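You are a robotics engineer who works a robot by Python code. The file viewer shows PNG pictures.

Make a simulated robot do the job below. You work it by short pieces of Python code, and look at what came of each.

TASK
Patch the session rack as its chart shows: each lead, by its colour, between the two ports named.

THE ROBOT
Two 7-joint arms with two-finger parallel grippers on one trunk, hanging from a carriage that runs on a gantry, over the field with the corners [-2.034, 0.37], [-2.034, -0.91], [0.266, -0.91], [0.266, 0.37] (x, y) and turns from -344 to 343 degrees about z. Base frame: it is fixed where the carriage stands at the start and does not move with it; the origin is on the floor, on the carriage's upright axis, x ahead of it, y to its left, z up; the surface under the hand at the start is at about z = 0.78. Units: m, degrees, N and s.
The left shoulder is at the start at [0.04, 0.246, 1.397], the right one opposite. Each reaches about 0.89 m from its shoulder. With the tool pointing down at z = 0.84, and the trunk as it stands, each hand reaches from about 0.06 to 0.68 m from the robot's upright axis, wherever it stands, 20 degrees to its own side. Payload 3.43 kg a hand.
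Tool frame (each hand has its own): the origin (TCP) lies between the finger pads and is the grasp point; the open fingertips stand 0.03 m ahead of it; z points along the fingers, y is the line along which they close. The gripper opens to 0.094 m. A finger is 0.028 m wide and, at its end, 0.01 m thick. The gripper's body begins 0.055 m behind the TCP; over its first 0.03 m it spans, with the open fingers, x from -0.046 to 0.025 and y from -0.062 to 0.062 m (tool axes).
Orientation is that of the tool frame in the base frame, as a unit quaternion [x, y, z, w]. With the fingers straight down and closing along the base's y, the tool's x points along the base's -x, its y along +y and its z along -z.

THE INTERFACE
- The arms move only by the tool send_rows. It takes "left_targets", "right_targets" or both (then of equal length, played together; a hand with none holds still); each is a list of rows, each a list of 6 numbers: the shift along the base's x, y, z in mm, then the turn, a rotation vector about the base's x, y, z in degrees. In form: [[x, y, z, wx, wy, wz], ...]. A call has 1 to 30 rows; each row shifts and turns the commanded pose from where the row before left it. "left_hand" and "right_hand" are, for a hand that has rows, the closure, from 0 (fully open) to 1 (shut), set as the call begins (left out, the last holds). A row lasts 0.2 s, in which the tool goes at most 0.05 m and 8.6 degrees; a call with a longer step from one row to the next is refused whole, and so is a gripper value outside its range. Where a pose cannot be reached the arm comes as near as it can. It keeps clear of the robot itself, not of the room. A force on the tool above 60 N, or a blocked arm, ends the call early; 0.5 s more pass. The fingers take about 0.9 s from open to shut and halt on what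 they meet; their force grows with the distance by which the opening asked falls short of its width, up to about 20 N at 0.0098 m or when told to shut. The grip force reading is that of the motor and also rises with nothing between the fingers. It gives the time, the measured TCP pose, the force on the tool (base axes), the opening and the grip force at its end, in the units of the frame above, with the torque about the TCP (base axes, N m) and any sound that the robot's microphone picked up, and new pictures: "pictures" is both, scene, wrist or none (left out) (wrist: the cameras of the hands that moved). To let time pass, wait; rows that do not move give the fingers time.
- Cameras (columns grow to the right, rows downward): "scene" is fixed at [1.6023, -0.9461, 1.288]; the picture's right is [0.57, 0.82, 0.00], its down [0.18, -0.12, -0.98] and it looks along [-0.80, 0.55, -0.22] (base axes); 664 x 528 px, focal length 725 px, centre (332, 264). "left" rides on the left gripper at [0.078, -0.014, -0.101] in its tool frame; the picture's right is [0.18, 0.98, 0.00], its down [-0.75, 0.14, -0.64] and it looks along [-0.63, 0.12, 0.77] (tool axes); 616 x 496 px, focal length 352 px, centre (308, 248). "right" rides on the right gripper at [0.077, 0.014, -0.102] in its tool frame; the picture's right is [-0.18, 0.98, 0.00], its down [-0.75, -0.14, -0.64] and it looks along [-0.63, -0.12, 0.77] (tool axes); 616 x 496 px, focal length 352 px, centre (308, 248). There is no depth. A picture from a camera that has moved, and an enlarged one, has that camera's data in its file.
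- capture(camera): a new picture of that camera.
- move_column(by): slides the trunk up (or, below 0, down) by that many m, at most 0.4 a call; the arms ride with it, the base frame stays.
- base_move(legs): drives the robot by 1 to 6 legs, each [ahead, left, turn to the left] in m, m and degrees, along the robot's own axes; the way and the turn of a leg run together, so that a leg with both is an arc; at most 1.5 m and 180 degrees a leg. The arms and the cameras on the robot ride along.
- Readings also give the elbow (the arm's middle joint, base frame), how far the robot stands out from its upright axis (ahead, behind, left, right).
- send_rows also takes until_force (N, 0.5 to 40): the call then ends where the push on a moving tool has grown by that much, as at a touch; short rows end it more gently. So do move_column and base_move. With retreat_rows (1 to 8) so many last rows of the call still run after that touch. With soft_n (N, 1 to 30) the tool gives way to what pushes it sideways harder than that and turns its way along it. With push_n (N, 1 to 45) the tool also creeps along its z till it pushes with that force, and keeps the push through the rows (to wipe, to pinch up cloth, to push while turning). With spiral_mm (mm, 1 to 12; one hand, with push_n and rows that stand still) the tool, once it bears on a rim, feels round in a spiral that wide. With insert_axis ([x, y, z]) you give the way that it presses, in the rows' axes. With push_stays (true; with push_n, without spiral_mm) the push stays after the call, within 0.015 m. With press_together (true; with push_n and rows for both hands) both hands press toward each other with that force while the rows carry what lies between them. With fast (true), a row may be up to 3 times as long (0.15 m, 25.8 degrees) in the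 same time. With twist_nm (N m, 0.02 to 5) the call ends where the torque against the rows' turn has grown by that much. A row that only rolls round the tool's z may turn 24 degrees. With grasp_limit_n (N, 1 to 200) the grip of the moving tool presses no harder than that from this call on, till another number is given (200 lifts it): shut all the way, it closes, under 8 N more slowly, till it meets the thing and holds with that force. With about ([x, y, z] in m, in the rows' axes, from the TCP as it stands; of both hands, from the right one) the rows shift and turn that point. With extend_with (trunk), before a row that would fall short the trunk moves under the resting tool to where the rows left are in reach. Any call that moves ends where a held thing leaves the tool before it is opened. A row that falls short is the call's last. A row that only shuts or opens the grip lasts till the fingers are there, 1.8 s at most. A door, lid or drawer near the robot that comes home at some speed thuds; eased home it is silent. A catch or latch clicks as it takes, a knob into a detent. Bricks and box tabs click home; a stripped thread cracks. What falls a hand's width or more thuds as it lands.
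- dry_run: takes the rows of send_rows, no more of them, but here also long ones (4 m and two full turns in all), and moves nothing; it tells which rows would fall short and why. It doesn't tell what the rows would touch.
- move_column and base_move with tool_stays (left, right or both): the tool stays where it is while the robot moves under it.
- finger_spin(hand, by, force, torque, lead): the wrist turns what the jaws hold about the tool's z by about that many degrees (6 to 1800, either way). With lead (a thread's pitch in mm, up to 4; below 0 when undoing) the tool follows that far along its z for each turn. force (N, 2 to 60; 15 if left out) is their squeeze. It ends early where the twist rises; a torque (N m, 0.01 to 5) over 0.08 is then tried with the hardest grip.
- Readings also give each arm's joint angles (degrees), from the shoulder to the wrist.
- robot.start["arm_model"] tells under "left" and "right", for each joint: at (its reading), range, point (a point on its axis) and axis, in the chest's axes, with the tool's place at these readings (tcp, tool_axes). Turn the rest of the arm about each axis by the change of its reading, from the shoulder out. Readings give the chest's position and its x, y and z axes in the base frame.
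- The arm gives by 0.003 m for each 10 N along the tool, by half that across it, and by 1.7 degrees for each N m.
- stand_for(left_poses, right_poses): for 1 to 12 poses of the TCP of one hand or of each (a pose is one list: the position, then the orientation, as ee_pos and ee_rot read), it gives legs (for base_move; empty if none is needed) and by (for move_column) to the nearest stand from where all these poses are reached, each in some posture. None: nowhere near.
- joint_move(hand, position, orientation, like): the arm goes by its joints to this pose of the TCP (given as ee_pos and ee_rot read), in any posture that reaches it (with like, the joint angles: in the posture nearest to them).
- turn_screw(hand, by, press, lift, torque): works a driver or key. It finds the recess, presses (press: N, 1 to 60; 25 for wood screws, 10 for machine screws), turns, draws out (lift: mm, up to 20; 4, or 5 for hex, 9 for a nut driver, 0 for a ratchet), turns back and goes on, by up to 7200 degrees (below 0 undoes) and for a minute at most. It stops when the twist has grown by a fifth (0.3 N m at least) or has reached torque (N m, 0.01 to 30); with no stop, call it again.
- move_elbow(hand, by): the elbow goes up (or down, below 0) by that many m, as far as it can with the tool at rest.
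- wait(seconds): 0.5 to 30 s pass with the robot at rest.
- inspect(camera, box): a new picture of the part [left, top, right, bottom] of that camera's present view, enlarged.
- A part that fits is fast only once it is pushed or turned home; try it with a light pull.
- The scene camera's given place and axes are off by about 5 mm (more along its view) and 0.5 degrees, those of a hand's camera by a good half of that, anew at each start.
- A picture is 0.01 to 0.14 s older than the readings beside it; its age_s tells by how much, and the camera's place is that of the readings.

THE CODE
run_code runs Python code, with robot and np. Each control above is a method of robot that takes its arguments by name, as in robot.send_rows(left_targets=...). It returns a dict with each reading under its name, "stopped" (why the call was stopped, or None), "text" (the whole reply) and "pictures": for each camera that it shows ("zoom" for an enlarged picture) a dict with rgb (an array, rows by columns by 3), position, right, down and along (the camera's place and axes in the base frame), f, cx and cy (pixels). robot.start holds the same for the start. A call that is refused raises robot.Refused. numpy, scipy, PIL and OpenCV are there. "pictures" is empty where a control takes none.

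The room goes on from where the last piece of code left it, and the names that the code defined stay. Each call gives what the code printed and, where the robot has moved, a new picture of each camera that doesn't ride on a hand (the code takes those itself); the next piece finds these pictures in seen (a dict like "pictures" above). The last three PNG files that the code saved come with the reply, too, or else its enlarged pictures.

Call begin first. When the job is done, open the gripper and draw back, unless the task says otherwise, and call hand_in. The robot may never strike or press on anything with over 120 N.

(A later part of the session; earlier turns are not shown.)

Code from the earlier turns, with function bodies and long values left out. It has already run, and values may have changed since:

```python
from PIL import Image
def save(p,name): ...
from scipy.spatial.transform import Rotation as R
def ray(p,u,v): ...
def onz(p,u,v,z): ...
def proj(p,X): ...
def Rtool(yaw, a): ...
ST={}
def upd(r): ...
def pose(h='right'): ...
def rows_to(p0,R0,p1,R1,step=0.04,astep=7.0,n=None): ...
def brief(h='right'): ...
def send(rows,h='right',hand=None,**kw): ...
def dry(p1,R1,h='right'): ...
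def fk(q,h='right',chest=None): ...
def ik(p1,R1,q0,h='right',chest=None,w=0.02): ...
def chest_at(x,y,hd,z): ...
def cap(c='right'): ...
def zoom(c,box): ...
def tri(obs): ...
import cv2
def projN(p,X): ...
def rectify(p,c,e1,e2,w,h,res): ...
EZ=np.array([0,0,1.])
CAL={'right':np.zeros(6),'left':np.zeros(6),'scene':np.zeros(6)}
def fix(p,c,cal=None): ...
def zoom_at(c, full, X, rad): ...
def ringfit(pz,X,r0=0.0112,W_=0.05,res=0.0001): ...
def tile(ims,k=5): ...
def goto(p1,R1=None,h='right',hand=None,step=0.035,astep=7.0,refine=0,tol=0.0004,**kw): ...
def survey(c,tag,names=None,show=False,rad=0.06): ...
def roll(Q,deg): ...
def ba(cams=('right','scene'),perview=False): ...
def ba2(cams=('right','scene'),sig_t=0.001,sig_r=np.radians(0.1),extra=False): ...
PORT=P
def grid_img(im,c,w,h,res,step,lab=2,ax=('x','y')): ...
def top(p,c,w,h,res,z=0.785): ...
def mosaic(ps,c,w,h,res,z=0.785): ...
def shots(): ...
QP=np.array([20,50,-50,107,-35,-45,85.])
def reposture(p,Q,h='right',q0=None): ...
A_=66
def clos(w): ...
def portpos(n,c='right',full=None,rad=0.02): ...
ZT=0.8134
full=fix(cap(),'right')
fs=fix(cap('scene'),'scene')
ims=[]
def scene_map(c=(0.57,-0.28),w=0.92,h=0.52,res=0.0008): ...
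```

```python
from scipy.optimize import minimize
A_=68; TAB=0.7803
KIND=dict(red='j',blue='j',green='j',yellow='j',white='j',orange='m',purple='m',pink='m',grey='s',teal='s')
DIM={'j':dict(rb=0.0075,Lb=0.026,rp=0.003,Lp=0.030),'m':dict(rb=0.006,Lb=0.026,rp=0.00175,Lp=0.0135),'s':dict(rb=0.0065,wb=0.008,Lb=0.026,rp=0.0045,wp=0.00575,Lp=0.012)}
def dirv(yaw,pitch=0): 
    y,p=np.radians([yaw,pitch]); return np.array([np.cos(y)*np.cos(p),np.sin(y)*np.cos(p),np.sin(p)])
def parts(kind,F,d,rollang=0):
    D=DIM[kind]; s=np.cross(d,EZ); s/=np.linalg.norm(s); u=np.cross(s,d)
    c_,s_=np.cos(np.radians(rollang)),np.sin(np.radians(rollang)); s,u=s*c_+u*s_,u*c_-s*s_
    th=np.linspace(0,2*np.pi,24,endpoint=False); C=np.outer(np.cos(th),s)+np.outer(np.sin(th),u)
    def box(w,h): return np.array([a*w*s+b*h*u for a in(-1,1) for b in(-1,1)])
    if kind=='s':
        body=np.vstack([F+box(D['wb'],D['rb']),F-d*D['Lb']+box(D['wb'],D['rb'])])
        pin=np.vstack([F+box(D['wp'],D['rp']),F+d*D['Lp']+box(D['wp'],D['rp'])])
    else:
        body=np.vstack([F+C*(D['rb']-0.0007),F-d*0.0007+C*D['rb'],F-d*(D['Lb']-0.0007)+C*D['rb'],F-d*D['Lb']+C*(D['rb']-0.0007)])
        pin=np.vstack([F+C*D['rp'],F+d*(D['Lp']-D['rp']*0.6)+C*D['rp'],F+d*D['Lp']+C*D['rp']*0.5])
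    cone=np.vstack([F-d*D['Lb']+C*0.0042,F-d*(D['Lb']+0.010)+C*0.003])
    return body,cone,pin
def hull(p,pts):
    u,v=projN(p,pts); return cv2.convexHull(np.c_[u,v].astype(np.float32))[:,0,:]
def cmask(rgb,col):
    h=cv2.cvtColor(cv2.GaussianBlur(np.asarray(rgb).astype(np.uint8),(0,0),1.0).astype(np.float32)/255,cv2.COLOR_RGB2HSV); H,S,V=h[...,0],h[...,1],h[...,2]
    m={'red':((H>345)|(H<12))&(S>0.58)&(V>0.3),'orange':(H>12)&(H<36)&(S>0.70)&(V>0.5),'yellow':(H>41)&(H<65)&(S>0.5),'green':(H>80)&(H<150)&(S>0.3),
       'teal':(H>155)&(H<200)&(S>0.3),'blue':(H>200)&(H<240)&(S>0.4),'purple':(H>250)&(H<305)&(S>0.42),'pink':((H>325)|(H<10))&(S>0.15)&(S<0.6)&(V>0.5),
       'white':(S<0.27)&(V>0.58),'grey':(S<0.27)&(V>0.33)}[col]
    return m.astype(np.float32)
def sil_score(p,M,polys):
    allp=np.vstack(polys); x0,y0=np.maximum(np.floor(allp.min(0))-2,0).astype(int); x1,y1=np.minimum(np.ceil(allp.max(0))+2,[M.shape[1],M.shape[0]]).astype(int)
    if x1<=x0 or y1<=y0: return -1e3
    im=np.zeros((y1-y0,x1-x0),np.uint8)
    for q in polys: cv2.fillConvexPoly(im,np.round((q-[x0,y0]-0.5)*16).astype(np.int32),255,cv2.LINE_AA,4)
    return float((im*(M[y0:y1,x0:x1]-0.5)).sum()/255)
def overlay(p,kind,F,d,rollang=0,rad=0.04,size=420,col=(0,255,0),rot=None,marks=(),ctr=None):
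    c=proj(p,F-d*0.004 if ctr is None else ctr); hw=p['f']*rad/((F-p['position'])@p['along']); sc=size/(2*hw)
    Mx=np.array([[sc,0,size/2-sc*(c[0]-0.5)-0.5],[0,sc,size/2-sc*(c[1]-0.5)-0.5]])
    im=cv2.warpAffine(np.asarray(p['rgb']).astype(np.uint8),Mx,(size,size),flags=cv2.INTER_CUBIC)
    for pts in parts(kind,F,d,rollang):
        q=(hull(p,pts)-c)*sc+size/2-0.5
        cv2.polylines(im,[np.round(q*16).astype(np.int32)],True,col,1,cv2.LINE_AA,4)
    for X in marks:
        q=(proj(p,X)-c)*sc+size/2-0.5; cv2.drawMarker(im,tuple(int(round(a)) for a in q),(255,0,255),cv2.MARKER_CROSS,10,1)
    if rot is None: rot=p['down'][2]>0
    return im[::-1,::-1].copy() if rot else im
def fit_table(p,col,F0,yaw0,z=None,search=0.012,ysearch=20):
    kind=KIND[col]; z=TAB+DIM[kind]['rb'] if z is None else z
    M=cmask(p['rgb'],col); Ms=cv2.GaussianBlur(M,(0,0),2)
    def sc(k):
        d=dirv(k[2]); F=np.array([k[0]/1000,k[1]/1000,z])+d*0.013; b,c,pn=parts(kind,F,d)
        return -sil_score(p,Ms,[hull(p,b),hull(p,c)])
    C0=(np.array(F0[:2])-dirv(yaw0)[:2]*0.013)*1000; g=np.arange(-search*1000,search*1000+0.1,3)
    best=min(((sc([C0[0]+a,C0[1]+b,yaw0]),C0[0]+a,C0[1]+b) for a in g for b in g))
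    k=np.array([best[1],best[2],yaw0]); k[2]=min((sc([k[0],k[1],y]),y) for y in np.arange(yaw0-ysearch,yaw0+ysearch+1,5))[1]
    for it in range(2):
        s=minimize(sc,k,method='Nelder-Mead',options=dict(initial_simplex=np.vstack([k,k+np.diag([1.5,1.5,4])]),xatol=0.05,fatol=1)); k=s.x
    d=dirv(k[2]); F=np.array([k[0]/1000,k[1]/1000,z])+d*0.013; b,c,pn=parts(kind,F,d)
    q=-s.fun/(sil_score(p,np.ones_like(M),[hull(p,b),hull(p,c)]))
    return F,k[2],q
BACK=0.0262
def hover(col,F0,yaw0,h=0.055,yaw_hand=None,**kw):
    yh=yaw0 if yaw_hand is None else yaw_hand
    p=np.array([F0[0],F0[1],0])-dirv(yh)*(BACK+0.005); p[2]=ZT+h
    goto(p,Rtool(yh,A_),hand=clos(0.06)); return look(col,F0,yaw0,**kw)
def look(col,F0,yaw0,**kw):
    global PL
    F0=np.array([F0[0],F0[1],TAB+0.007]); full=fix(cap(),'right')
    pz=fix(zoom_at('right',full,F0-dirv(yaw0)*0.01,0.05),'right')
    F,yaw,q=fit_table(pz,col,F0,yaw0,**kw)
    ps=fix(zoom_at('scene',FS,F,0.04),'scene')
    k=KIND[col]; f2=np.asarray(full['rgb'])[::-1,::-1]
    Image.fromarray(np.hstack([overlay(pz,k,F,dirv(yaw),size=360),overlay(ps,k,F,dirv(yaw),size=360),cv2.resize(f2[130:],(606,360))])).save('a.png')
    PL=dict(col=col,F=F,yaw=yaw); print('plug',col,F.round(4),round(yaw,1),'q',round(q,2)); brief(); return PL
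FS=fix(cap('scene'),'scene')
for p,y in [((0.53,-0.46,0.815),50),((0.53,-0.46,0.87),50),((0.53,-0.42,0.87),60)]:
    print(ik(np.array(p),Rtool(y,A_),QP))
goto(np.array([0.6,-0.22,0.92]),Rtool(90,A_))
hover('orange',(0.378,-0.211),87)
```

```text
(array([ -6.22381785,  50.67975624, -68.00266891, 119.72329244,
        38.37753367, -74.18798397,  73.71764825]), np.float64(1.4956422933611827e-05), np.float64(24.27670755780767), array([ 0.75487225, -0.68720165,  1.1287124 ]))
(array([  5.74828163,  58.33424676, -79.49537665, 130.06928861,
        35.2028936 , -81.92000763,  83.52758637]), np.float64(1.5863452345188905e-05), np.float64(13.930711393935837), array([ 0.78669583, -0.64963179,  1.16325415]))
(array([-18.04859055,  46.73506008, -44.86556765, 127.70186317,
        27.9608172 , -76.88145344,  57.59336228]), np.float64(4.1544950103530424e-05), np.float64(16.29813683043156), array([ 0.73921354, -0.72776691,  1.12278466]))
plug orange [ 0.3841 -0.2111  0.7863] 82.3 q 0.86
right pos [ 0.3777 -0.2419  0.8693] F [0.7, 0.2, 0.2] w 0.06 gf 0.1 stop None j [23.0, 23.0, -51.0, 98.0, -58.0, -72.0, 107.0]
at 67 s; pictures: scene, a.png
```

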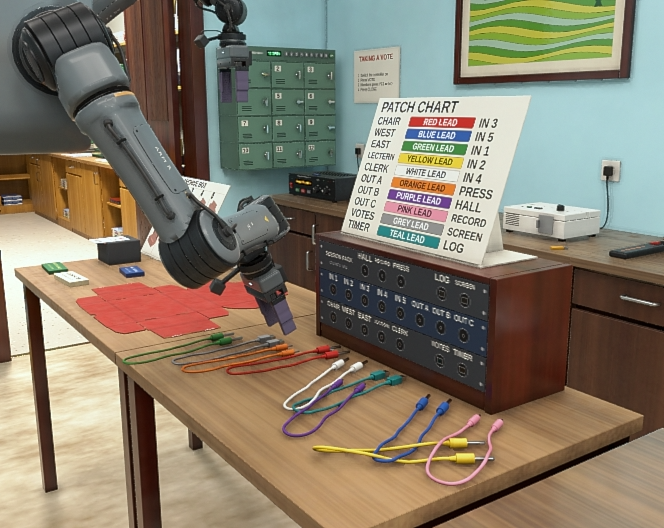

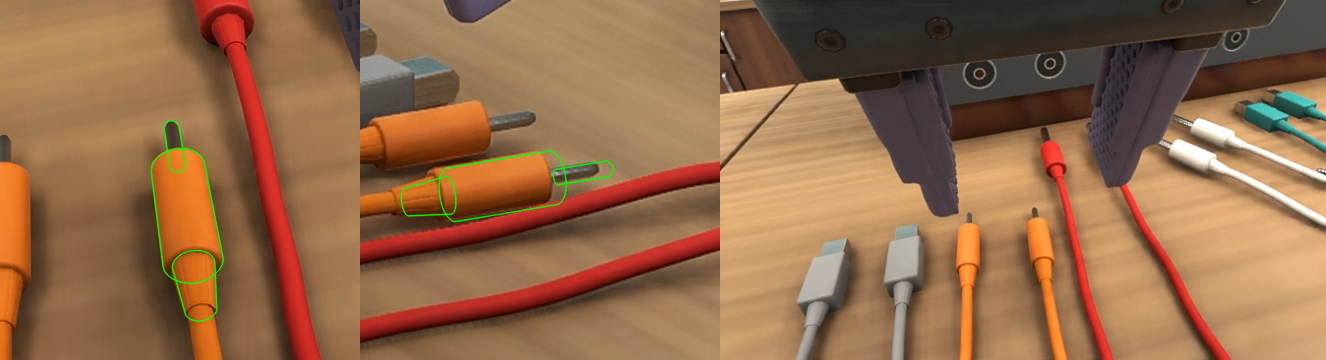

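```python
hover('red',(0.411,-0.142),86)
```

```text
plug red [ 0.4111 -0.1458  0.7878] 83.3 q 0.88
right pos [ 0.4087 -0.1728  0.8678] F [0.4, 0.5, -0.2] w 0.06 gf 0.1 stop None j [30.0, 23.0, -50.0, 87.0, -54.0, -64.0, 102.0]
at 68 s; pictures: scene, a.png
```

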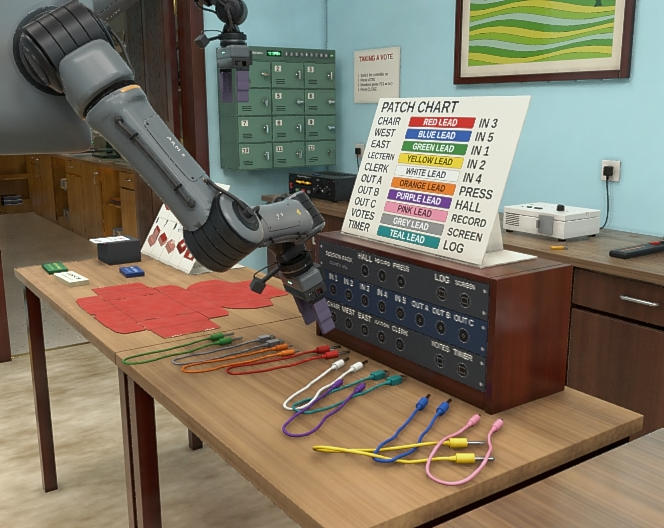

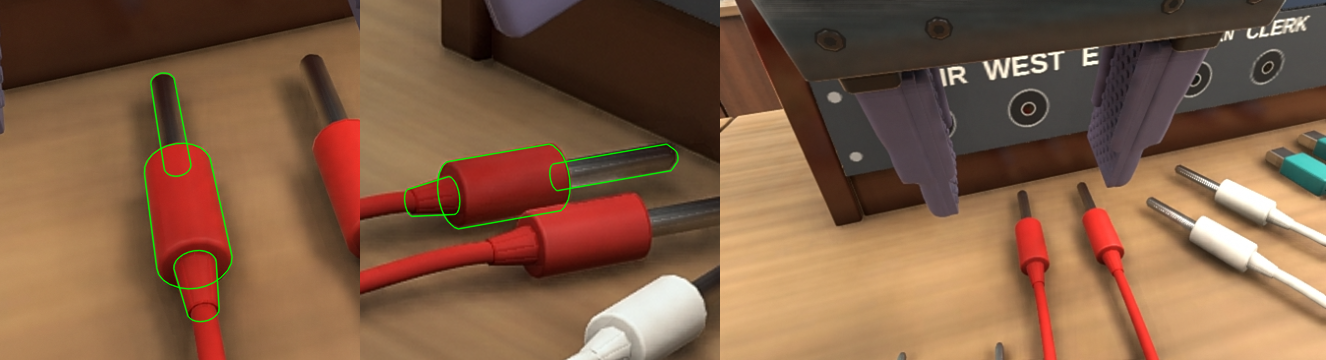

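```python
Z6=[0]*6
def grasp(pl,extra=0.012,back=None,side=0.0,a=None,dz=0.0,touch=True):
    global HELD
    kind=KIND[pl['col']]; D=DIM[kind]; w=2*D.get('wb',D['rb'])+extra; d=dirv(pl['yaw']); s=np.cross(d,EZ)
    Q=Rtool(pl['yaw'],A_ if a is None else a); p=pl['F']-d*(BACK if back is None else back)+s*side; p[2]=ZT+0.024+dz
    p0,_=pose()
    send([Z6]*2,hand=clos(w))
    goto(p,Q,step=0.02)
    p[2]=ZT+0.005+dz; r=goto(p,Q,step=0.005,until_force=4)
    if r['stopped']: brief(); return False
    if touch:
        r=send([[0,0,-1,0,0,0]]*9,until_force=2.0); zc=ST['right_ee_pos'][2]
        print('touch z',zc,bool(r['stopped']))
        if zc>ZT+dz+0.0025: print('too high'); return False
        send([[0,0,0.4,0,0,0]])
    send([Z6]*3,hand=1.0); brief()
    p,Q=pose(); HELD=dict(col=pl['col'],Ft=Q.inv().apply(pl['F']-p)*[1,0,1],dt=Q.inv().apply(d))
    return True
def held_pose():
    p,Q=pose(); return p+Q.apply(HELD['Ft']),Q.apply(HELD['dt'])
def held_view(name='a.png',size=480,marks=()):
    global PR,PSc
    F,d=held_pose(); full=fix(cap(),'right'); k=KIND[HELD['col']]
    PR=fix(zoom_at('right',full,F,0.035),'right'); PSc=fix(zoom_at('scene',FS,F,0.04),'scene')
    Image.fromarray(np.hstack([overlay(PR,k,F,d,size=size,rad=0.03,marks=marks),overlay(PSc,k,F,d,size=size,marks=marks)])).save(name)
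if grasp(PL):
    send([[0,-5,10,0,0,0]]*4); brief(); held_view()
```

```text
touch z 0.8126 True
right pos [ 0.407  -0.1707  0.8126] F [-0.2, 0.3, 0.5] w 0.0137 gf 20.4 stop None j [31.0, 22.0, -59.0, 79.0, -39.0, -59.0, 96.0]
right pos [ 0.408  -0.1923  0.8537] F [-0.1, -0.1, 0.2] w 0.0137 gf 19.6 stop None j [27.0, 23.0, -51.0, 89.0, -49.0, -66.0, 101.0]
at 76 s; pictures: scene, a.png
```

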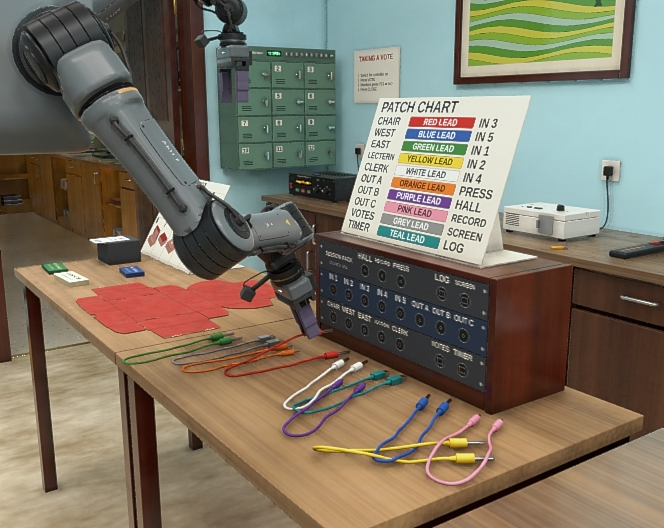

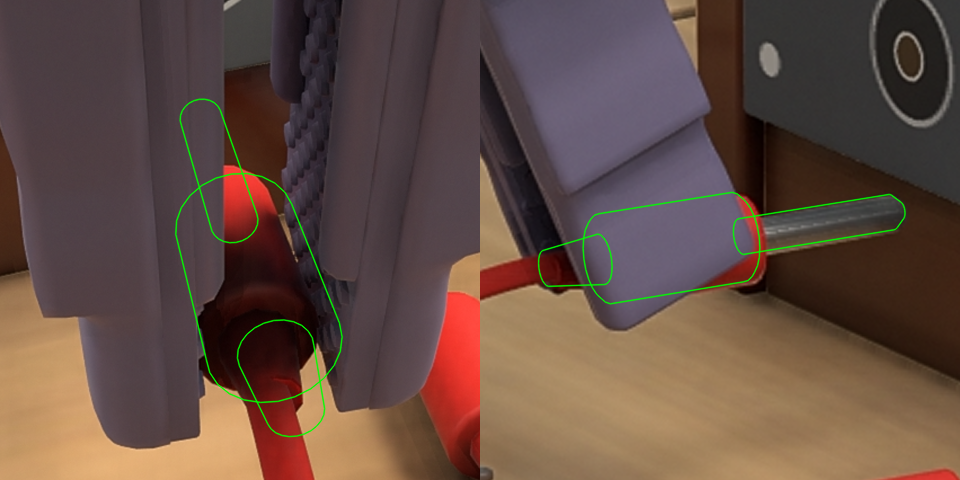

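```python
def camB(p): return np.c_[p['right'],p['down'],p['along']]
def locate(names=None,maxn=3,near=None,verbose=True):
    # right camera's pose, its place corrected by the rings of visible free ports
    full=fix(cap(),'right'); rays=[]; zs=[]; used=[]
    cand=[n for n in (names or PORT) if n not in FILLED]
    if near is not None: cand.sort(key=lambda n:np.linalg.norm(PORT[n]-near))
    for n in cand:
        X=PORT[n]; u,v=proj(full,X)
        if not(25<u<591 and 20<v<305-(u-308)*0.115-12): continue
        if 235<u<365 and v>150 and ST['right_gripper_width']<0.02: continue
        pz=fix(zoom_at('right',full,X,0.022),'right'); f,im=ringfit(pz,X,r0=0.012,W_=0.04)
        if f and f['n']>=55 and f['rms']<0.00015 and abs(f['r']-0.012)<0.0005 and np.linalg.norm(f['X']-X)<0.005:
            d=f['X']-full['position']; rays.append((X,d/np.linalg.norm(d))); used.append(n)
        if len(used)>=maxn: break
    M=np.eye(3)/0.001**2; b=M@full['position']
    for X,d in rays:
        P_=(np.eye(3)-np.outer(d,d))/0.0001**2; M=M+P_; b=b+P_@X
    pos=np.linalg.solve(M,b)
    if verbose: print('locate',used,((pos-full['position'])*1000).round(2),[round(float(np.linalg.norm(np.cross(X-pos,d)))*1000,2) for X,d in rays])
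    out=dict(full); out['position']=pos; out['used']=used; return out
FILLED=set()
def contour_pts(q,step=1.5):
    P_=[];N_=[]; c=q.mean(0)
    for a,b in zip(q,np.roll(q,-1,0)):
        L=np.linalg.norm(b-a)
        if L<1e-6: continue
        n=np.array([b[1]-a[1],a[0]-b[0]])/L
        if n@(a-c)<0: n=-n
        m=max(1,int(round(L/step))); t=(np.arange(m)+0.5)/m
        P_.append(a+np.outer(t,b-a)); N_.append(np.tile(np.r_[n,L/m],(m,1)))
    return np.vstack(P_),np.vstack(N_)
def fit_pin(p,col,F,d,n_pl,srch=3.0,pit=8,rollang=0):
    # the plug moves in the fingers' mid plane (normal n_pl): along, up, pitch
    kind=KIND[col]; im=cv2.GaussianBlur(np.asarray(p['rgb']).astype(np.float32),(0,0),1.2); im=np.sqrt(im+5)
    gx=cv2.Sobel(im,cv2.CV_32F,1,0)/8; gy=cv2.Sobel(im,cv2.CV_32F,0,1)/8
    up=np.cross(n_pl,d); up*=np.sign(up[2]); up/=np.linalg.norm(up); Lp=DIM[kind]['Lp']
    def st(k):
        dd=d*np.cos(np.radians(k[2]))+up*np.sin(np.radians(k[2])); M_=F+d*Lp/2+(d*k[0]+up*k[1])/1000
        return M_-dd*Lp/2,dd
    def sc(k):
        F2,dd=st(k); b,c,pn=parts(kind,F2,dd,rollang); hb=hull(p,b); hp=hull(p,pn)
        P1,N1=contour_pts(hp); ax=proj(p,F2+dd*0.01)-proj(p,F2); ax/=np.linalg.norm(ax)
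        def inside(h,P_): 
            e=np.roll(h,-1,0)-h; cr=e[None,:,0]*(P_[:,None,1]-h[None,:,1])-e[None,:,1]*(P_[:,None,0]-h[None,:,0]); return (cr>0).all(1)|(cr<0).all(1)
        m=~inside(hb,P1); P1,N1=P1[m],N1[m]; w1=np.where(N1[:,:2]@ax>0.5,1.5,1.0)
        P2,N2=contour_pts(hb); m=(N2[:,:2]@ax>0.35); P2,N2=P2[m],N2[m]
        P_=np.vstack([P1,P2]);N_=np.vstack([N1,N2]); w=np.r_[w1,np.ones(len(P2))]*N_[:,2]
        mx=(P_[:,0]-0.5).astype(np.float32)[None]; my=(P_[:,1]-0.5).astype(np.float32)[None]
        g=cv2.remap(gx,mx,my,cv2.INTER_LINEAR)[0]*N_[:,:1]+cv2.remap(gy,mx,my,cv2.INTER_LINEAR)[0]*N_[:,1:2]
        return -float((np.sqrt(np.linalg.norm(g,axis=1))*w).sum()/w.sum())
    g=np.arange(-srch,srch+0.01,0.5)
    cands=sorted((sc([a,b,c]),a,b,c) for a in g[::2] for b in g for c in np.arange(-pit,pit+0.1,4 if pit else 1))[:3]
    best=None
    for cnd in cands:
        k=np.array(cnd[1:]); s=minimize(sc,k,method='Nelder-Mead',options=dict(initial_simplex=np.vstack([k,k+np.diag([.5,.3,1.5])]),xatol=0.02,fatol=1e-4))
        if best is None or s.fun<best.fun: best=s
    F2,dd=st(best.x); return F2,dd,best.x,-best.fun
def tip_to(T,Q,**kw):
    L=DIM[KIND[HELD['col']]]['Lp']; return goto(np.array(T)-Q.apply(HELD['Ft']+HELD['dt']*L),Q,**kw)
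CV=[];ims=[]
T0=np.array([0.51,-0.15,0.86])
for Q in [Rtool(90,A_),Rtool(58,A_),Rtool(112,A_),R.from_euler('y',20,degrees=True)*Rtool(90,A_),R.from_euler('y',-20,degrees=True)*Rtool(100,A_)]:
    tip_to(T0,Q); brief(); C=locate(near=T0)
    F,d=held_pose(); ps=fix(zoom_at('scene',FS,F,0.04),'scene')
    F2,d2,kk,sc=fit_pin(ps,'red',F,d,pose()[1].apply([0,1,0])); print(kk.round(2),round(sc,2))
    CV.append((C,ps,F2,d2,pose())); ims.append(overlay(ps,'j',F2,d2,size=300,rad=0.028,ctr=F2+d2*0.012))
Image.fromarray(np.hstack(ims)).save('a.png'); save(C,'b.png')
```

```text
right pos [ 0.5087 -0.2031  0.885 ] F [0.2, 0.1, -0.4] w 0.0136 gf 19.9 stop None j [24.0, 37.0, -42.0, 98.0, -60.0, -56.0, 99.0]
locate ['CLERK', 'WEST', 'CHAIR'] [ 1.01 -1.2  -2.14] [0.03, 0.05, 0.05]
[-1.58  0.95 -4.09] 0.68
right pos [ 0.4817 -0.198   0.8841] F [-0.2, 0.4, -0.3] w 0.0137 gf 20.0 stop None j [21.0, 20.0, -31.0, 90.0, -72.0, -80.0, 129.0]
locate ['EAST', 'WEST'] [-0.03 -1.44  0.08] [0.06, 0.06]
[ 0.45 -0.45 -0.37] 1.23
right pos [ 0.5308 -0.2014  0.8857] F [-0.3, -1.2, -0.1] w 0.0135 gf 19.6 stop None j [26.0, 43.0, -44.0, 96.0, -58.0, -40.0, 77.0]
locate ['CLERK', 'WEST', 'CHAIR'] [-0.8   0.59  0.41] [0.01, 0.01, 0.01]
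[-2.2  -0.56  8.54] 0.38
right pos [ 0.5172 -0.2032  0.884 ] F [0.6, -0.3, -0.8] w 0.0135 gf 20.3 stop None j [18.0, 42.0, -34.0, 96.0, -54.0, -30.0, 95.0]
locate ['WEST', 'IN2', 'CHAIR'] [-0.4  -1.1  -1.79] [0.03, 0.08, 0.06]
[-0.13 -0.91  0.51] 0.59
right pos [ 0.5124 -0.2046  0.8866] F [0.3, -0.4, -0.6] w 0.0135 gf 20.2 stop None j [31.0, 32.0, -50.0, 94.0, -72.0, -72.0, 99.0]
locate ['CLERK', 'IN5', 'OUTA'] [-0.89  0.2   0.88] [0.07, 0.05, 0.01]
[-1.54  0.83  0.97] 0.65
at 83 s; pictures: scene, a.png, b.png
```

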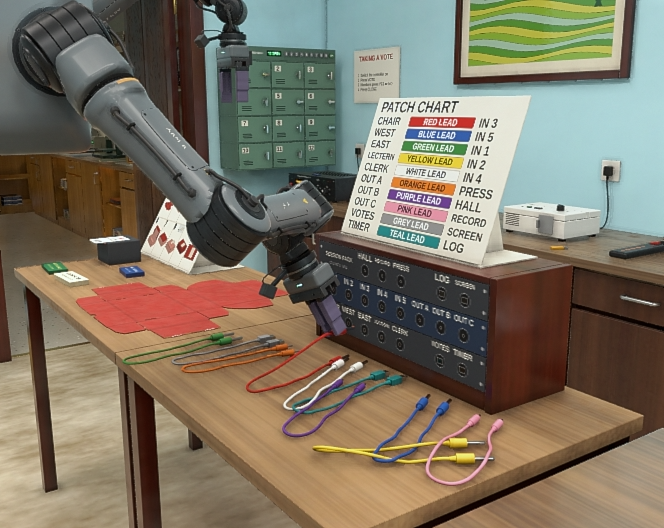

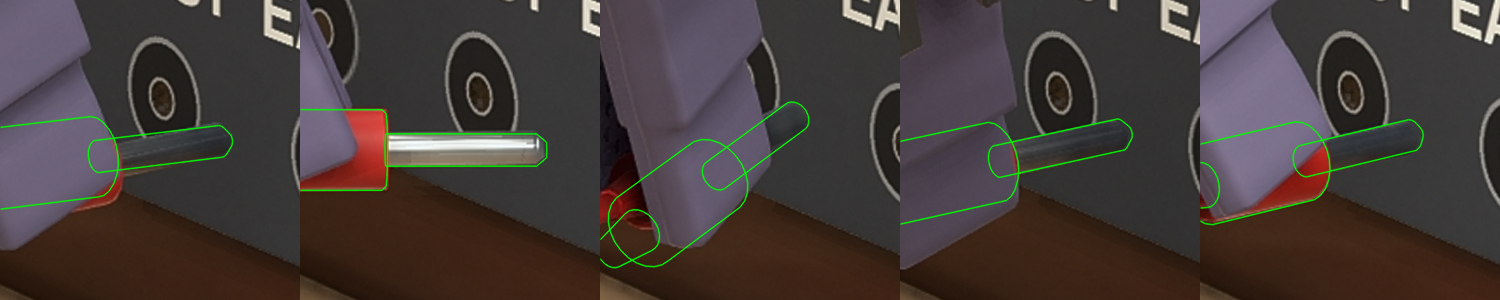

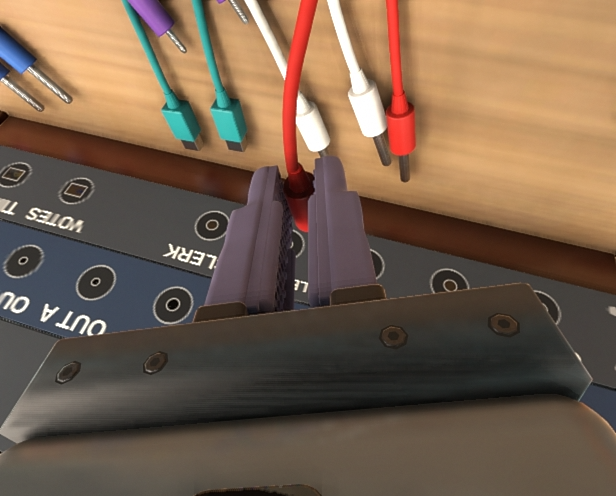

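```python
M=np.zeros((3,3));b=np.zeros(3);rs=[]
for C,ps,F2,d2,(pp,Q) in CV:
    T=F2+d2*0.03; B=camB(C); o=B.T@(ps['position']-C['position']); dd=B.T@(T-ps['position']); dd/=np.linalg.norm(dd)
    P_=np.eye(3)-np.outer(dd,dd); M+=P_; b+=P_@o; rs.append((o,P_))
Tc=np.linalg.solve(M,b); print(Tc,[(P_@(Tc-o)*1000).round(2) for o,P_ in rs])
# nominal camera-in-tool from all readings so far
rel=[]
for i in range(1):
    pass
for C,ps,F2,d2,(pp,Q) in CV:
    Bt=Q.inv().as_matrix()@camB(C); ct=Q.inv().apply(C['position']-pp); rel.append((Bt,ct))
    print((ct*1000).round(2),((ct+Bt@Tc)*1000).round(2),np.degrees(R.from_matrix(Bt).as_rotvec()).round(2))
print(HELD, (HELD['Ft']+HELD['dt']*0.03)*1000)
raw=cap(); pp,Q=pose(); print('raw',Q.inv().apply(raw['position']-pp)*1000, 'cal shift in tool',Q.inv().apply(camB(raw)@CAL['right'][:3])*1000)
```

```text
[ 5.78184507e-03 -7.64757712e-05  1.90342009e-01] [array([0.03, 0.64, 0.09]), array([ 0.09,  0.22, -0.08]), array([ 0.  , -0.36,  0.02]), array([-0.15, -0.4 , -0.03]), array([ 0.02, -0.1 , -0.  ])]
[  79.94   16.74 -102.5 ] [-41.2    0.71  43.55] [-29.11 -34.71  95.91]
[  78.68   16.17 -102.11] [-42.11  -0.55  44.15] [-28.9  -34.77  96.11]
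[  77.63   19.41 -101.74] [-43.11   2.44  44.53] [-28.78 -34.85  96.01]
[  79.58   16.76 -101.42] [-4.108e+01 -3.000e-02  4.494e+01] [-28.83 -34.76  96.12]
[  77.63   19.43 -102.93] [-43.12   2.72  43.37] [-28.85 -34.78  96.02]
{'col': 'red', 'Ft': array([-0.01396556, -0.        ,  0.03249056]), 'dt': array([-0.92580012, -0.0041012 ,  0.37799116])} [-41.73955991  -0.12303607  43.83029004]
raw [  78.32408556   15.66251232 -100.81777288] cal shift in tool [ 1.24731503e-03  3.28320352e+00 -1.16798480e+00]
at 83 s; pictures: none, as the robot has not moved
```

```python
Bt=R.from_matrix(np.array([r[0] for r in rel])).mean().as_matrix()
CT=np.array([0.0785,0.0,-0.1023]); CT[1]=-(Bt@Tc)[1]; print(CT)
def tool_true(**kw):
    C=locate(**kw); Q=R.from_matrix(camB(C)@Bt.T); return C['position']-Q.apply(CT),Q,C
def carry(pts,**kw):
    # pts: list of (TCP position, rotation); one smooth call
    p0,R0=pose(); rows=[]
    for p1,R1 in pts:
        p1=np.array(p1,float); rows+=rows_to(p0,R0,p1,R1,kw.get('step',0.025),6.0); p0,R0=p1,R1
    for i in range(0,len(rows),30):
        r=send(rows[i:i+30])
        if r['stopped']: print('STOPPED',r['stopped']); break
    p,Q=pose()
    if np.linalg.norm(p-p0)>0.004 or np.degrees((Q*R0.inv()).magnitude())>1.5: print('OFF',(p-p0).round(4),r['text'][-250:])
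    return r
def place(Fxy,yaw,via=(),h=0.04,dz=0.0):
    global HELD
    Q=Rtool(yaw,A_); p=np.array([Fxy[0],Fxy[1],0])-dirv(yaw)*BACK; p[2]=ZT+h
    carry(list(via)+[(p,Q)]); p[2]=ZT+0.008+dz; r=goto(p,Q,step=0.01,until_force=4)
    if not r['stopped']: r=send([[0,0,-1.5,0,0,0]]*7,until_force=2.0)
    brief(); send([[0,0,0.5,0,0,0]])
    D=DIM[KIND[HELD['col']]]; send([Z6]*3,hand=clos(2*D.get('wb',D['rb'])+0.010))
    send([[0,0,8,0,0,0]]*2+[[0,0,20,0,0,0]]*2); HELD=None
place((0.485,-0.27),88)
hover('orange',(0.384,-0.211),83)
```

```text
[ 0.0785      0.01664428 -0.1023    ]
right pos [ 0.4844 -0.2973  0.8133] F [0.0, -0.1, -1.0] w 0.0135 gf 19.7 stop stopped in row 7 (right hand): the force on the tool changed by as much as was asked; the commanded pose now lies on the row's line, as far along as the tool got j [17.0, 44.0, -60.0, 104.0, -32.0, -58.0, 93.0]
plug orange [ 0.3842 -0.2142  0.7863] 82.3 q 0.86
right pos [ 0.38   -0.2424  0.8679] F [0.3, 0.3, -0.1] w 0.0595 gf 0.1 stop None j [22.0, 22.0, -50.0, 98.0, -56.0, -74.0, 109.0]
at 93 s; pictures: scene, a.png
```

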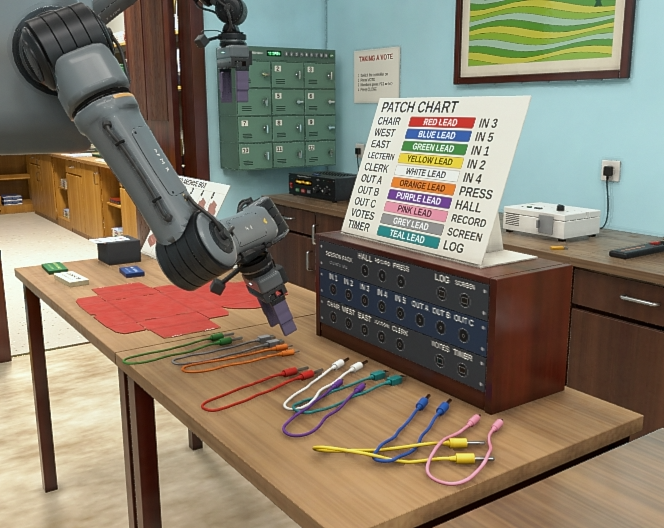

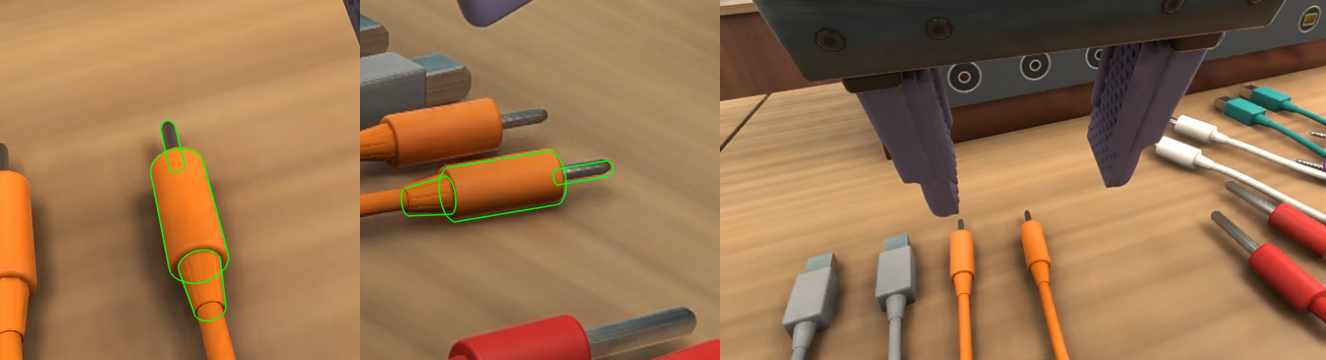

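```python
BEL={}
def rpose(h='right'): return np.array(ST[h+'_ee_pos'],float),R.from_quat(ST[h+'_ee_rot'])
def pose(h='right'):
    pr,Qr=rpose(h)
    if h not in BEL or np.linalg.norm(BEL[h]-pr)>0.0045: BEL[h]=pr
    return BEL[h].copy(),Qr
def send(rows,h='right',hand=None,**kw):
    p0,_=pose(h)
    a={h+'_targets':[[float(x) for x in r] for r in rows]}
    if hand is not None: a[h+'_hand']=float(hand)
    a.update(kw); r=upd(robot.send_rows(**a)); pr,_=rpose(h)
    dp=np.sum(np.array(rows,float)[:,:3],0)/1000; pb=p0+dp
    if r['stopped'] or any(k in kw for k in('push_n','about','soft_n')): BEL[h]=pr
    else: BEL[h]=pb+(pr-pb)*(0.3 if np.linalg.norm(dp)>0.05 else 0.0)
    return r
def sync(**kw):
    p,Q,C=tool_true(**kw)
    if not C['used']:
        z=np.mean([p[2],pose()[0][2],rpose()[0][2]]); C['position']=C['position']+EZ*(z-p[2]); p[2]=z
    BEL['right']=p; return p,Q,C
def look(col,F0,yaw0,**kw):
    global PL
    F0=np.array([F0[0],F0[1],TAB+0.007]); p,Q,full=sync(maxn=2,near=F0)
    pz=fix(zoom_at('right',full,F0-dirv(yaw0)*0.01,0.05),'right'); pz['position']=full['position']
    F,yaw,q=fit_table(pz,col,F0,yaw0,**kw)
    ps=fix(zoom_at('scene',FS,F,0.04),'scene')
    k=KIND[col]; f2=np.asarray(full['rgb'])[::-1,::-1]
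    Image.fromarray(np.hstack([overlay(pz,k,F,dirv(yaw),size=360),overlay(ps,k,F,dirv(yaw),size=360),cv2.resize(f2[130:],(606,360))])).save('a.png')
    PL=dict(col=col,F=F,yaw=yaw,pz=pz,ps=ps); print('plug',col,F.round(4),round(yaw,1),'q',round(q,2)); brief(); return PL
look('orange',(0.384,-0.213),83)
scene_map().save('b.png')
```

```text
locate [] [0. 0. 0.] []
plug orange [ 0.3842 -0.2144  0.7863] 82.4 q 0.86
right pos [ 0.3792 -0.2422  0.868 ] F [0.3, 0.3, -0.1] w 0.0595 gf 0.1 stop None j [22.0, 22.0, -50.0, 98.0, -56.0, -74.0, 109.0]
at 93 s; pictures: a.png, b.png
```

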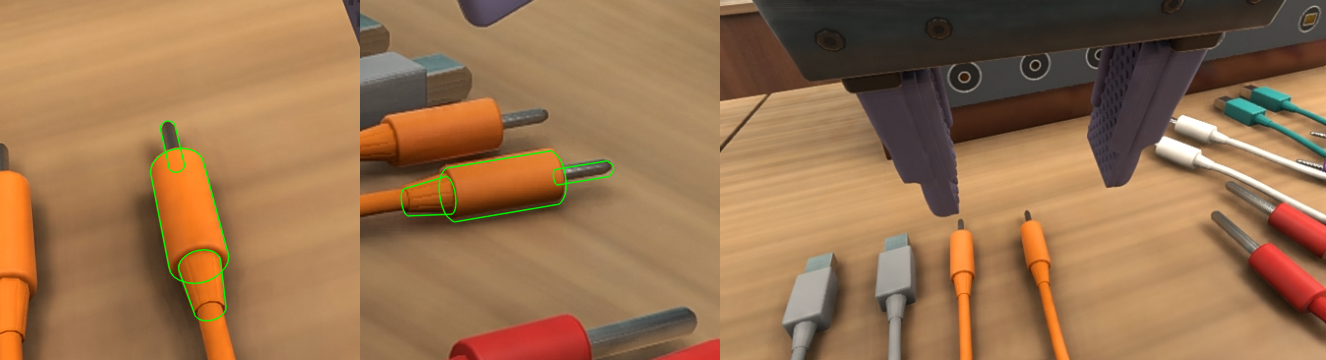

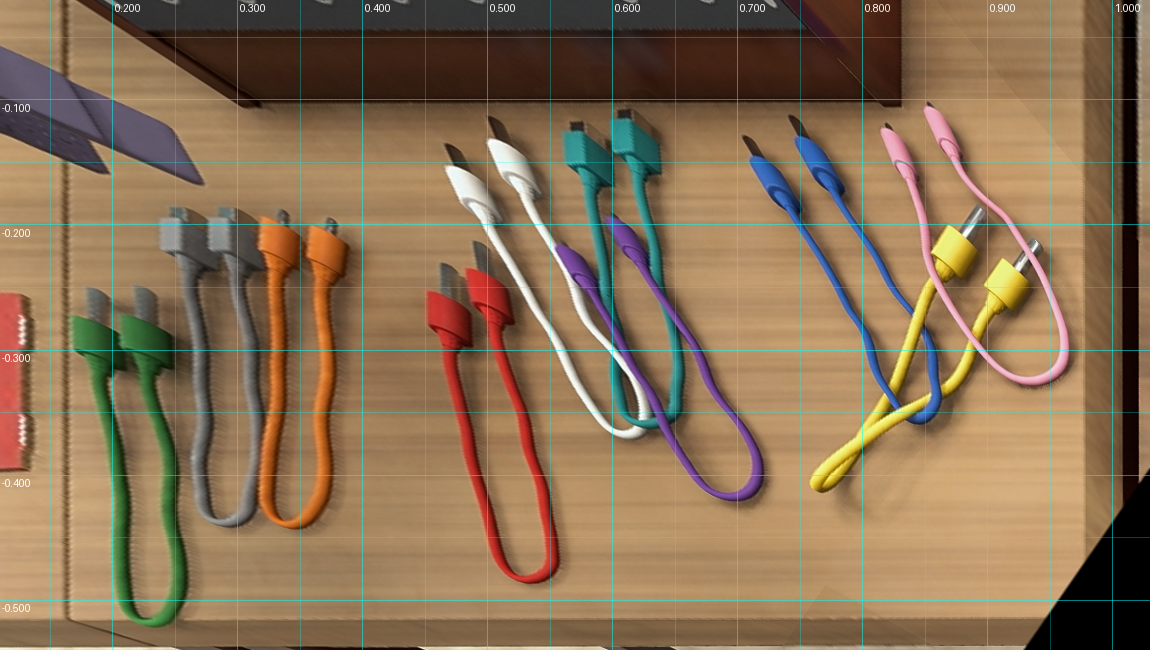

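```python
def sview(box=(130,290,470,470)):
    return np.asarray(zoom('scene',box)['rgb'])
ims=[]
if grasp(PL):
    send([[0,0,12,0,0,0]]*4); held_view('b.png',size=360)
    for x in (0.47,0.53,0.59):
        p,Q=pose(); goto(np.array([x,-0.235,0.865]),Rtool(90,A_),step=0.015); ims.append(sview()[130:450])
    brief()
    Image.fromarray(np.vstack(ims)).save('a.png')
```

```text
touch z 0.813 True
right pos [ 0.3812 -0.2379  0.8134] F [0.2, 1.0, 0.2] w 0.0105 gf 20.0 stop None j [27.0, 25.0, -64.0, 90.0, -40.0, -65.0, 105.0]
right pos [ 0.5905 -0.2351  0.8651] F [0.5, 0.2, 1.0] w 0.0105 gf 20.1 stop None j [20.0, 50.0, -45.0, 100.0, -51.0, -45.0, 95.0]
at 106 s; pictures: scene, b.png, a.png
```

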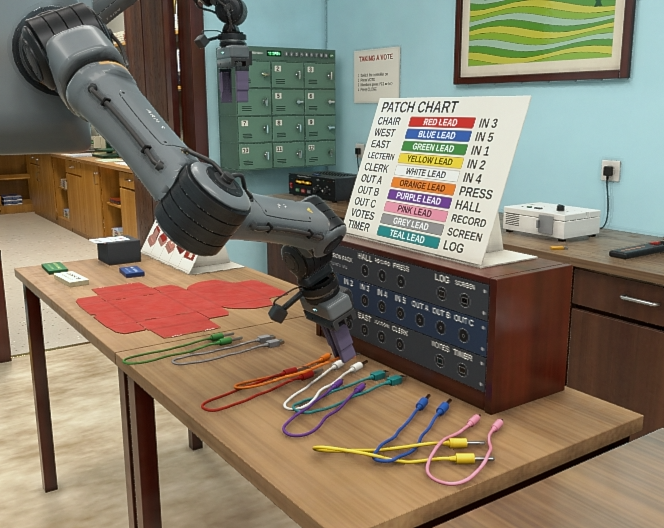

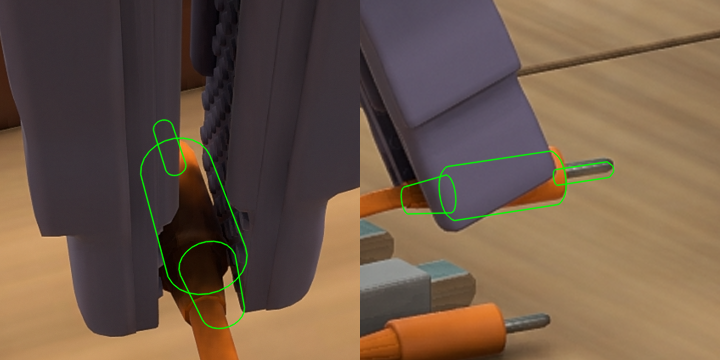

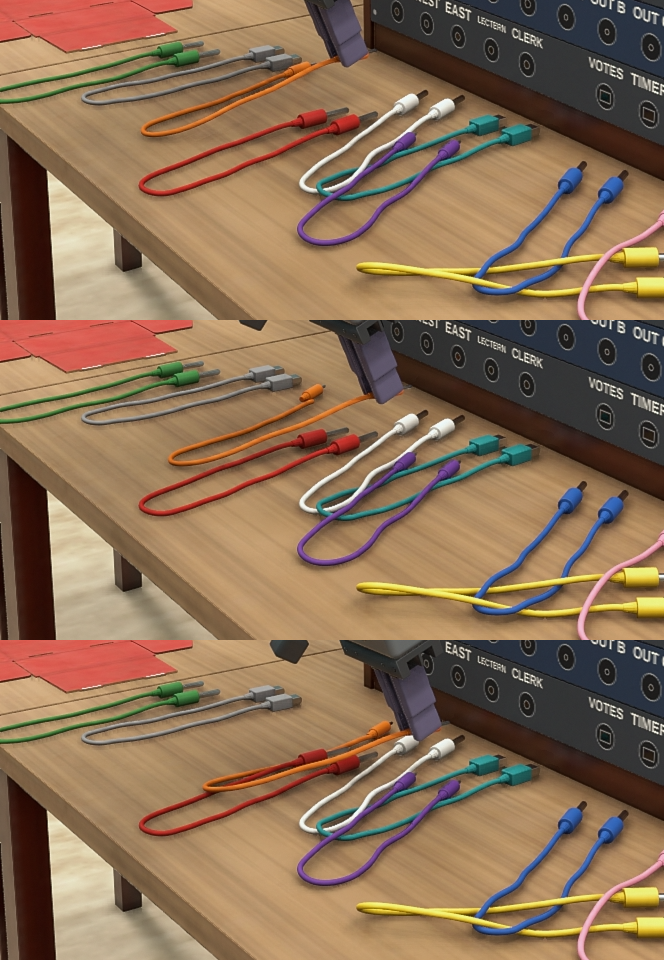

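```python
ims=[sview((200,270,470,460))]
goto(np.array([0.59,-0.235,0.927]),Rtool(90,A_),step=0.015); ims.append(sview((200,270,470,460)))
Image.fromarray(np.hstack(ims)).save('a.png')
Image.fromarray(np.asarray(cap()['rgb'])[::-1,::-1]).save('b.png')
```

```text
at 108 s; pictures: scene, a.png, b.png
```

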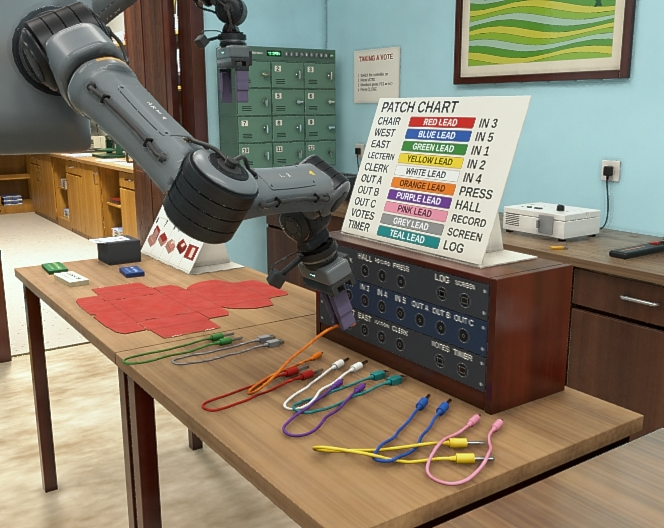

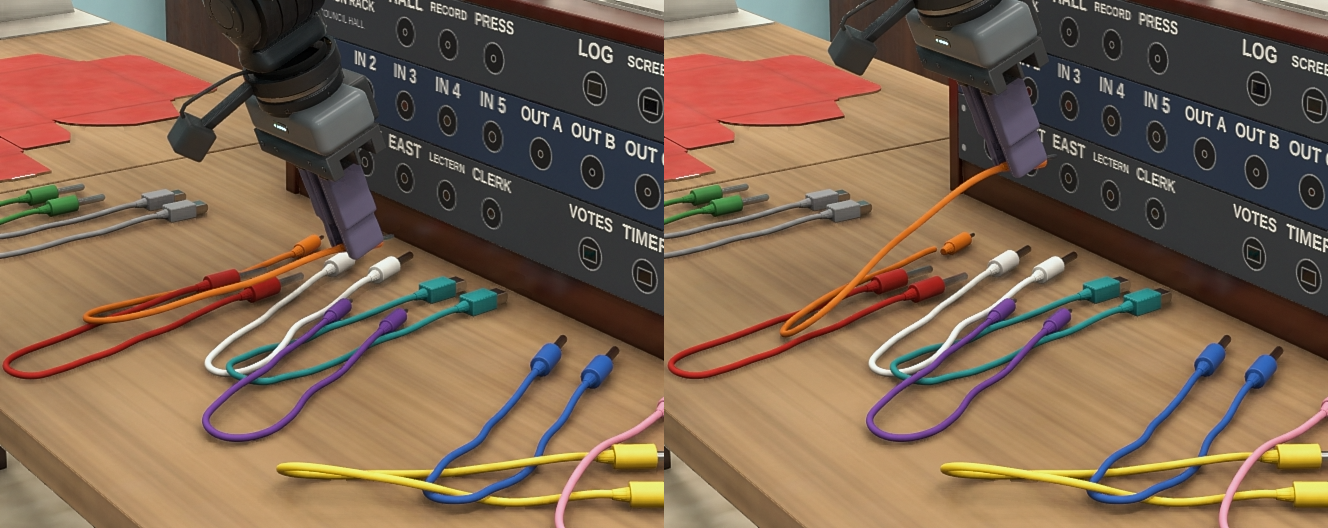

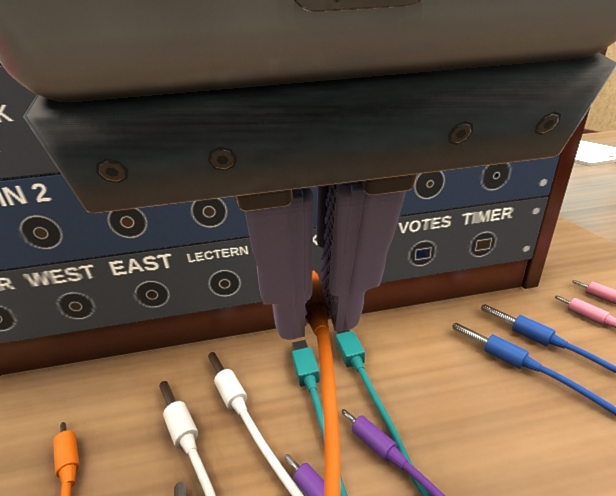

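```python
for p,y in [((0.90,-0.47,0.815),0),((0.90,-0.47,0.815),15),((0.85,-0.45,1.0),15),((0.65,-0.47,0.815),5),((0.62,-0.45,0.9),10),((0.7,-0.3,1.05),60)]:
    q,e,m,el=ik(np.array(p),Rtool(y,A_),QP,w=0.005); print(p,y,q.round(),round(e,4),round(m))
goto(np.array([0.60,-0.26,1.03]),Rtool(90,A_),step=0.015); brief()
Image.fromarray(sview((180,230,470,460))).save('a.png')
```

```text
(0.9, -0.47, 0.815) 0 [-28.  37.  24.  90. -46. -61. 121.] 0.0 38
(0.9, -0.47, 0.815) 15 [-37.  62.   5.  92. -38. -41. 135.] 0.0 29
(0.85, -0.45, 1.0) 15 [-53.  68.  41. 120. -81. -40. 172.] 0.0 0
(0.65, -0.47, 0.815) 5 [-33.  34. -17. 116.  22. -81.  91.] 0.0 28
(0.62, -0.45, 0.9) 10 [-22.  49. -34. 130.  43. -96.  84.] 0.0 14
(0.7, -0.3, 1.05) 60 [ 68.  79. -79. 126. -75. -30. 158.] 0.0 9
right pos [ 0.6004 -0.2601  1.0303] F [0.1, 0.0, -1.3] w 0.0105 gf 19.9 stop None j [46.0, 65.0, -56.0, 123.0, -76.0, -33.0, 131.0]
at 110 s; pictures: scene, a.png
```

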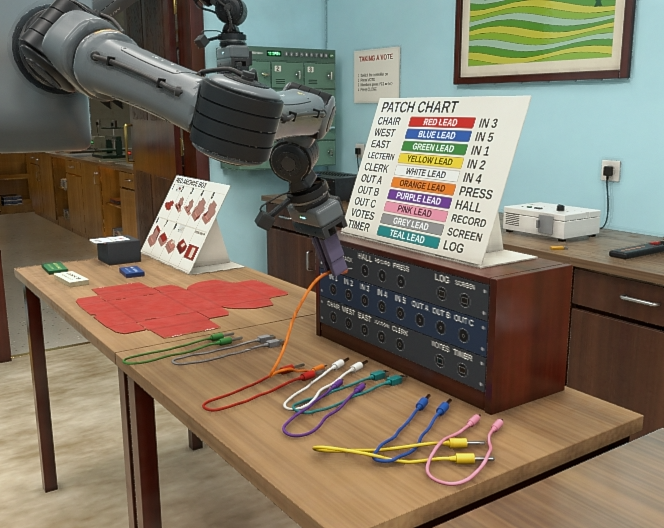

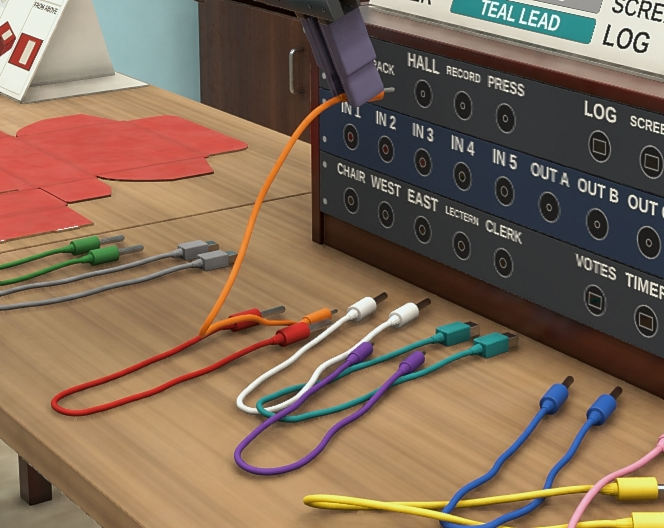

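```python
def column(by,**kw):
    p,_=pose(); r=upd(robot.move_column(by=by,**kw)); BEL.clear()
    if r['stopped']: print('COLUMN',r['stopped'])
    return r
column(0.25); goto(np.array([0.62,-0.28,1.22]),Rtool(90,A_)); brief()
a=np.asarray(cap('scene')['rgb'])
carry([((0.78,-0.40,1.20),Rtool(40,A_)),((0.86,-0.45,1.19),Rtool(10,A_))],step=0.02); brief()
Image.fromarray(a).save('a.png')
```

```text
right pos [ 0.62   -0.2801  1.2201] F [-0.1, -0.5, -0.1] w 0.0105 gf 19.9 stop None j [37.0, 70.0, -58.0, 120.0, -61.0, -36.0, 119.0]
right pos [ 0.8598 -0.4498  1.1897] F [-0.2, 0.4, 0.0] w 0.0106 gf 20.2 stop None j [-44.0, 67.0, 25.0, 112.0, -72.0, -45.0, 169.0]
at 121 s; pictures: scene, a.png
```

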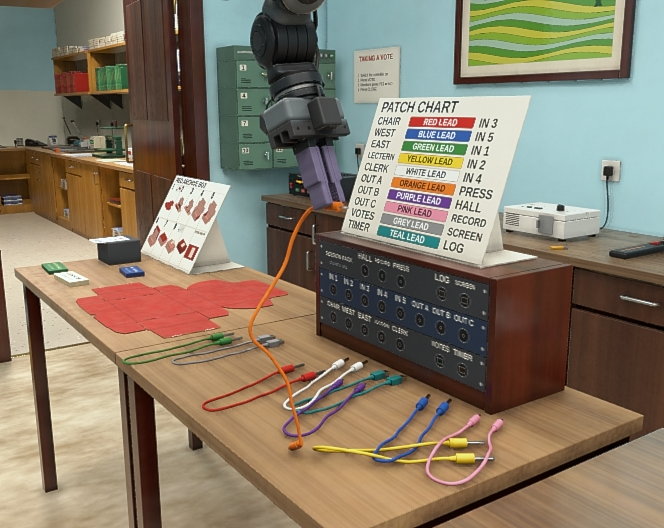

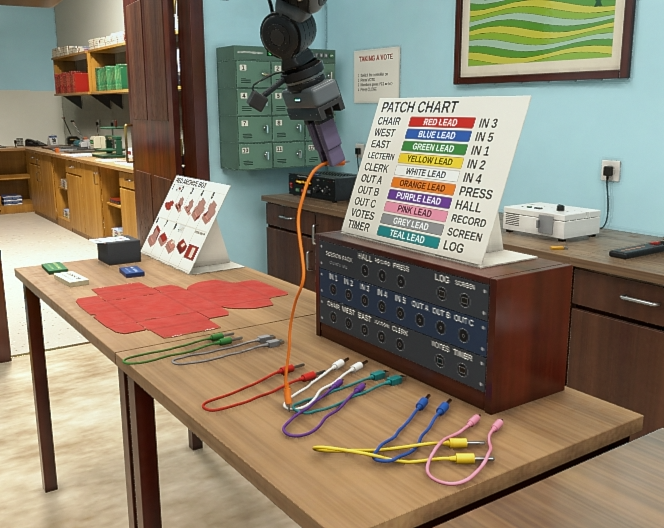

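```python
print(proj(FS,[0.83,-0.455,0.78]),proj(FS,[0.83,-0.455,0.80]),onz(FS,295,445,0.786))
z=fix(zoom('scene',[230,380,400,500]),'scene'); save(z,'a.png')
Image.fromarray(np.asarray(cap()['rgb'])[::-1,::-1]).save('b.png')
```

```text
[313.11121241 476.8543734 ] [312.962958   463.63670553] [ 0.74319777 -0.43120328  0.786     ]
at 122 s; pictures: a.png, b.png
```

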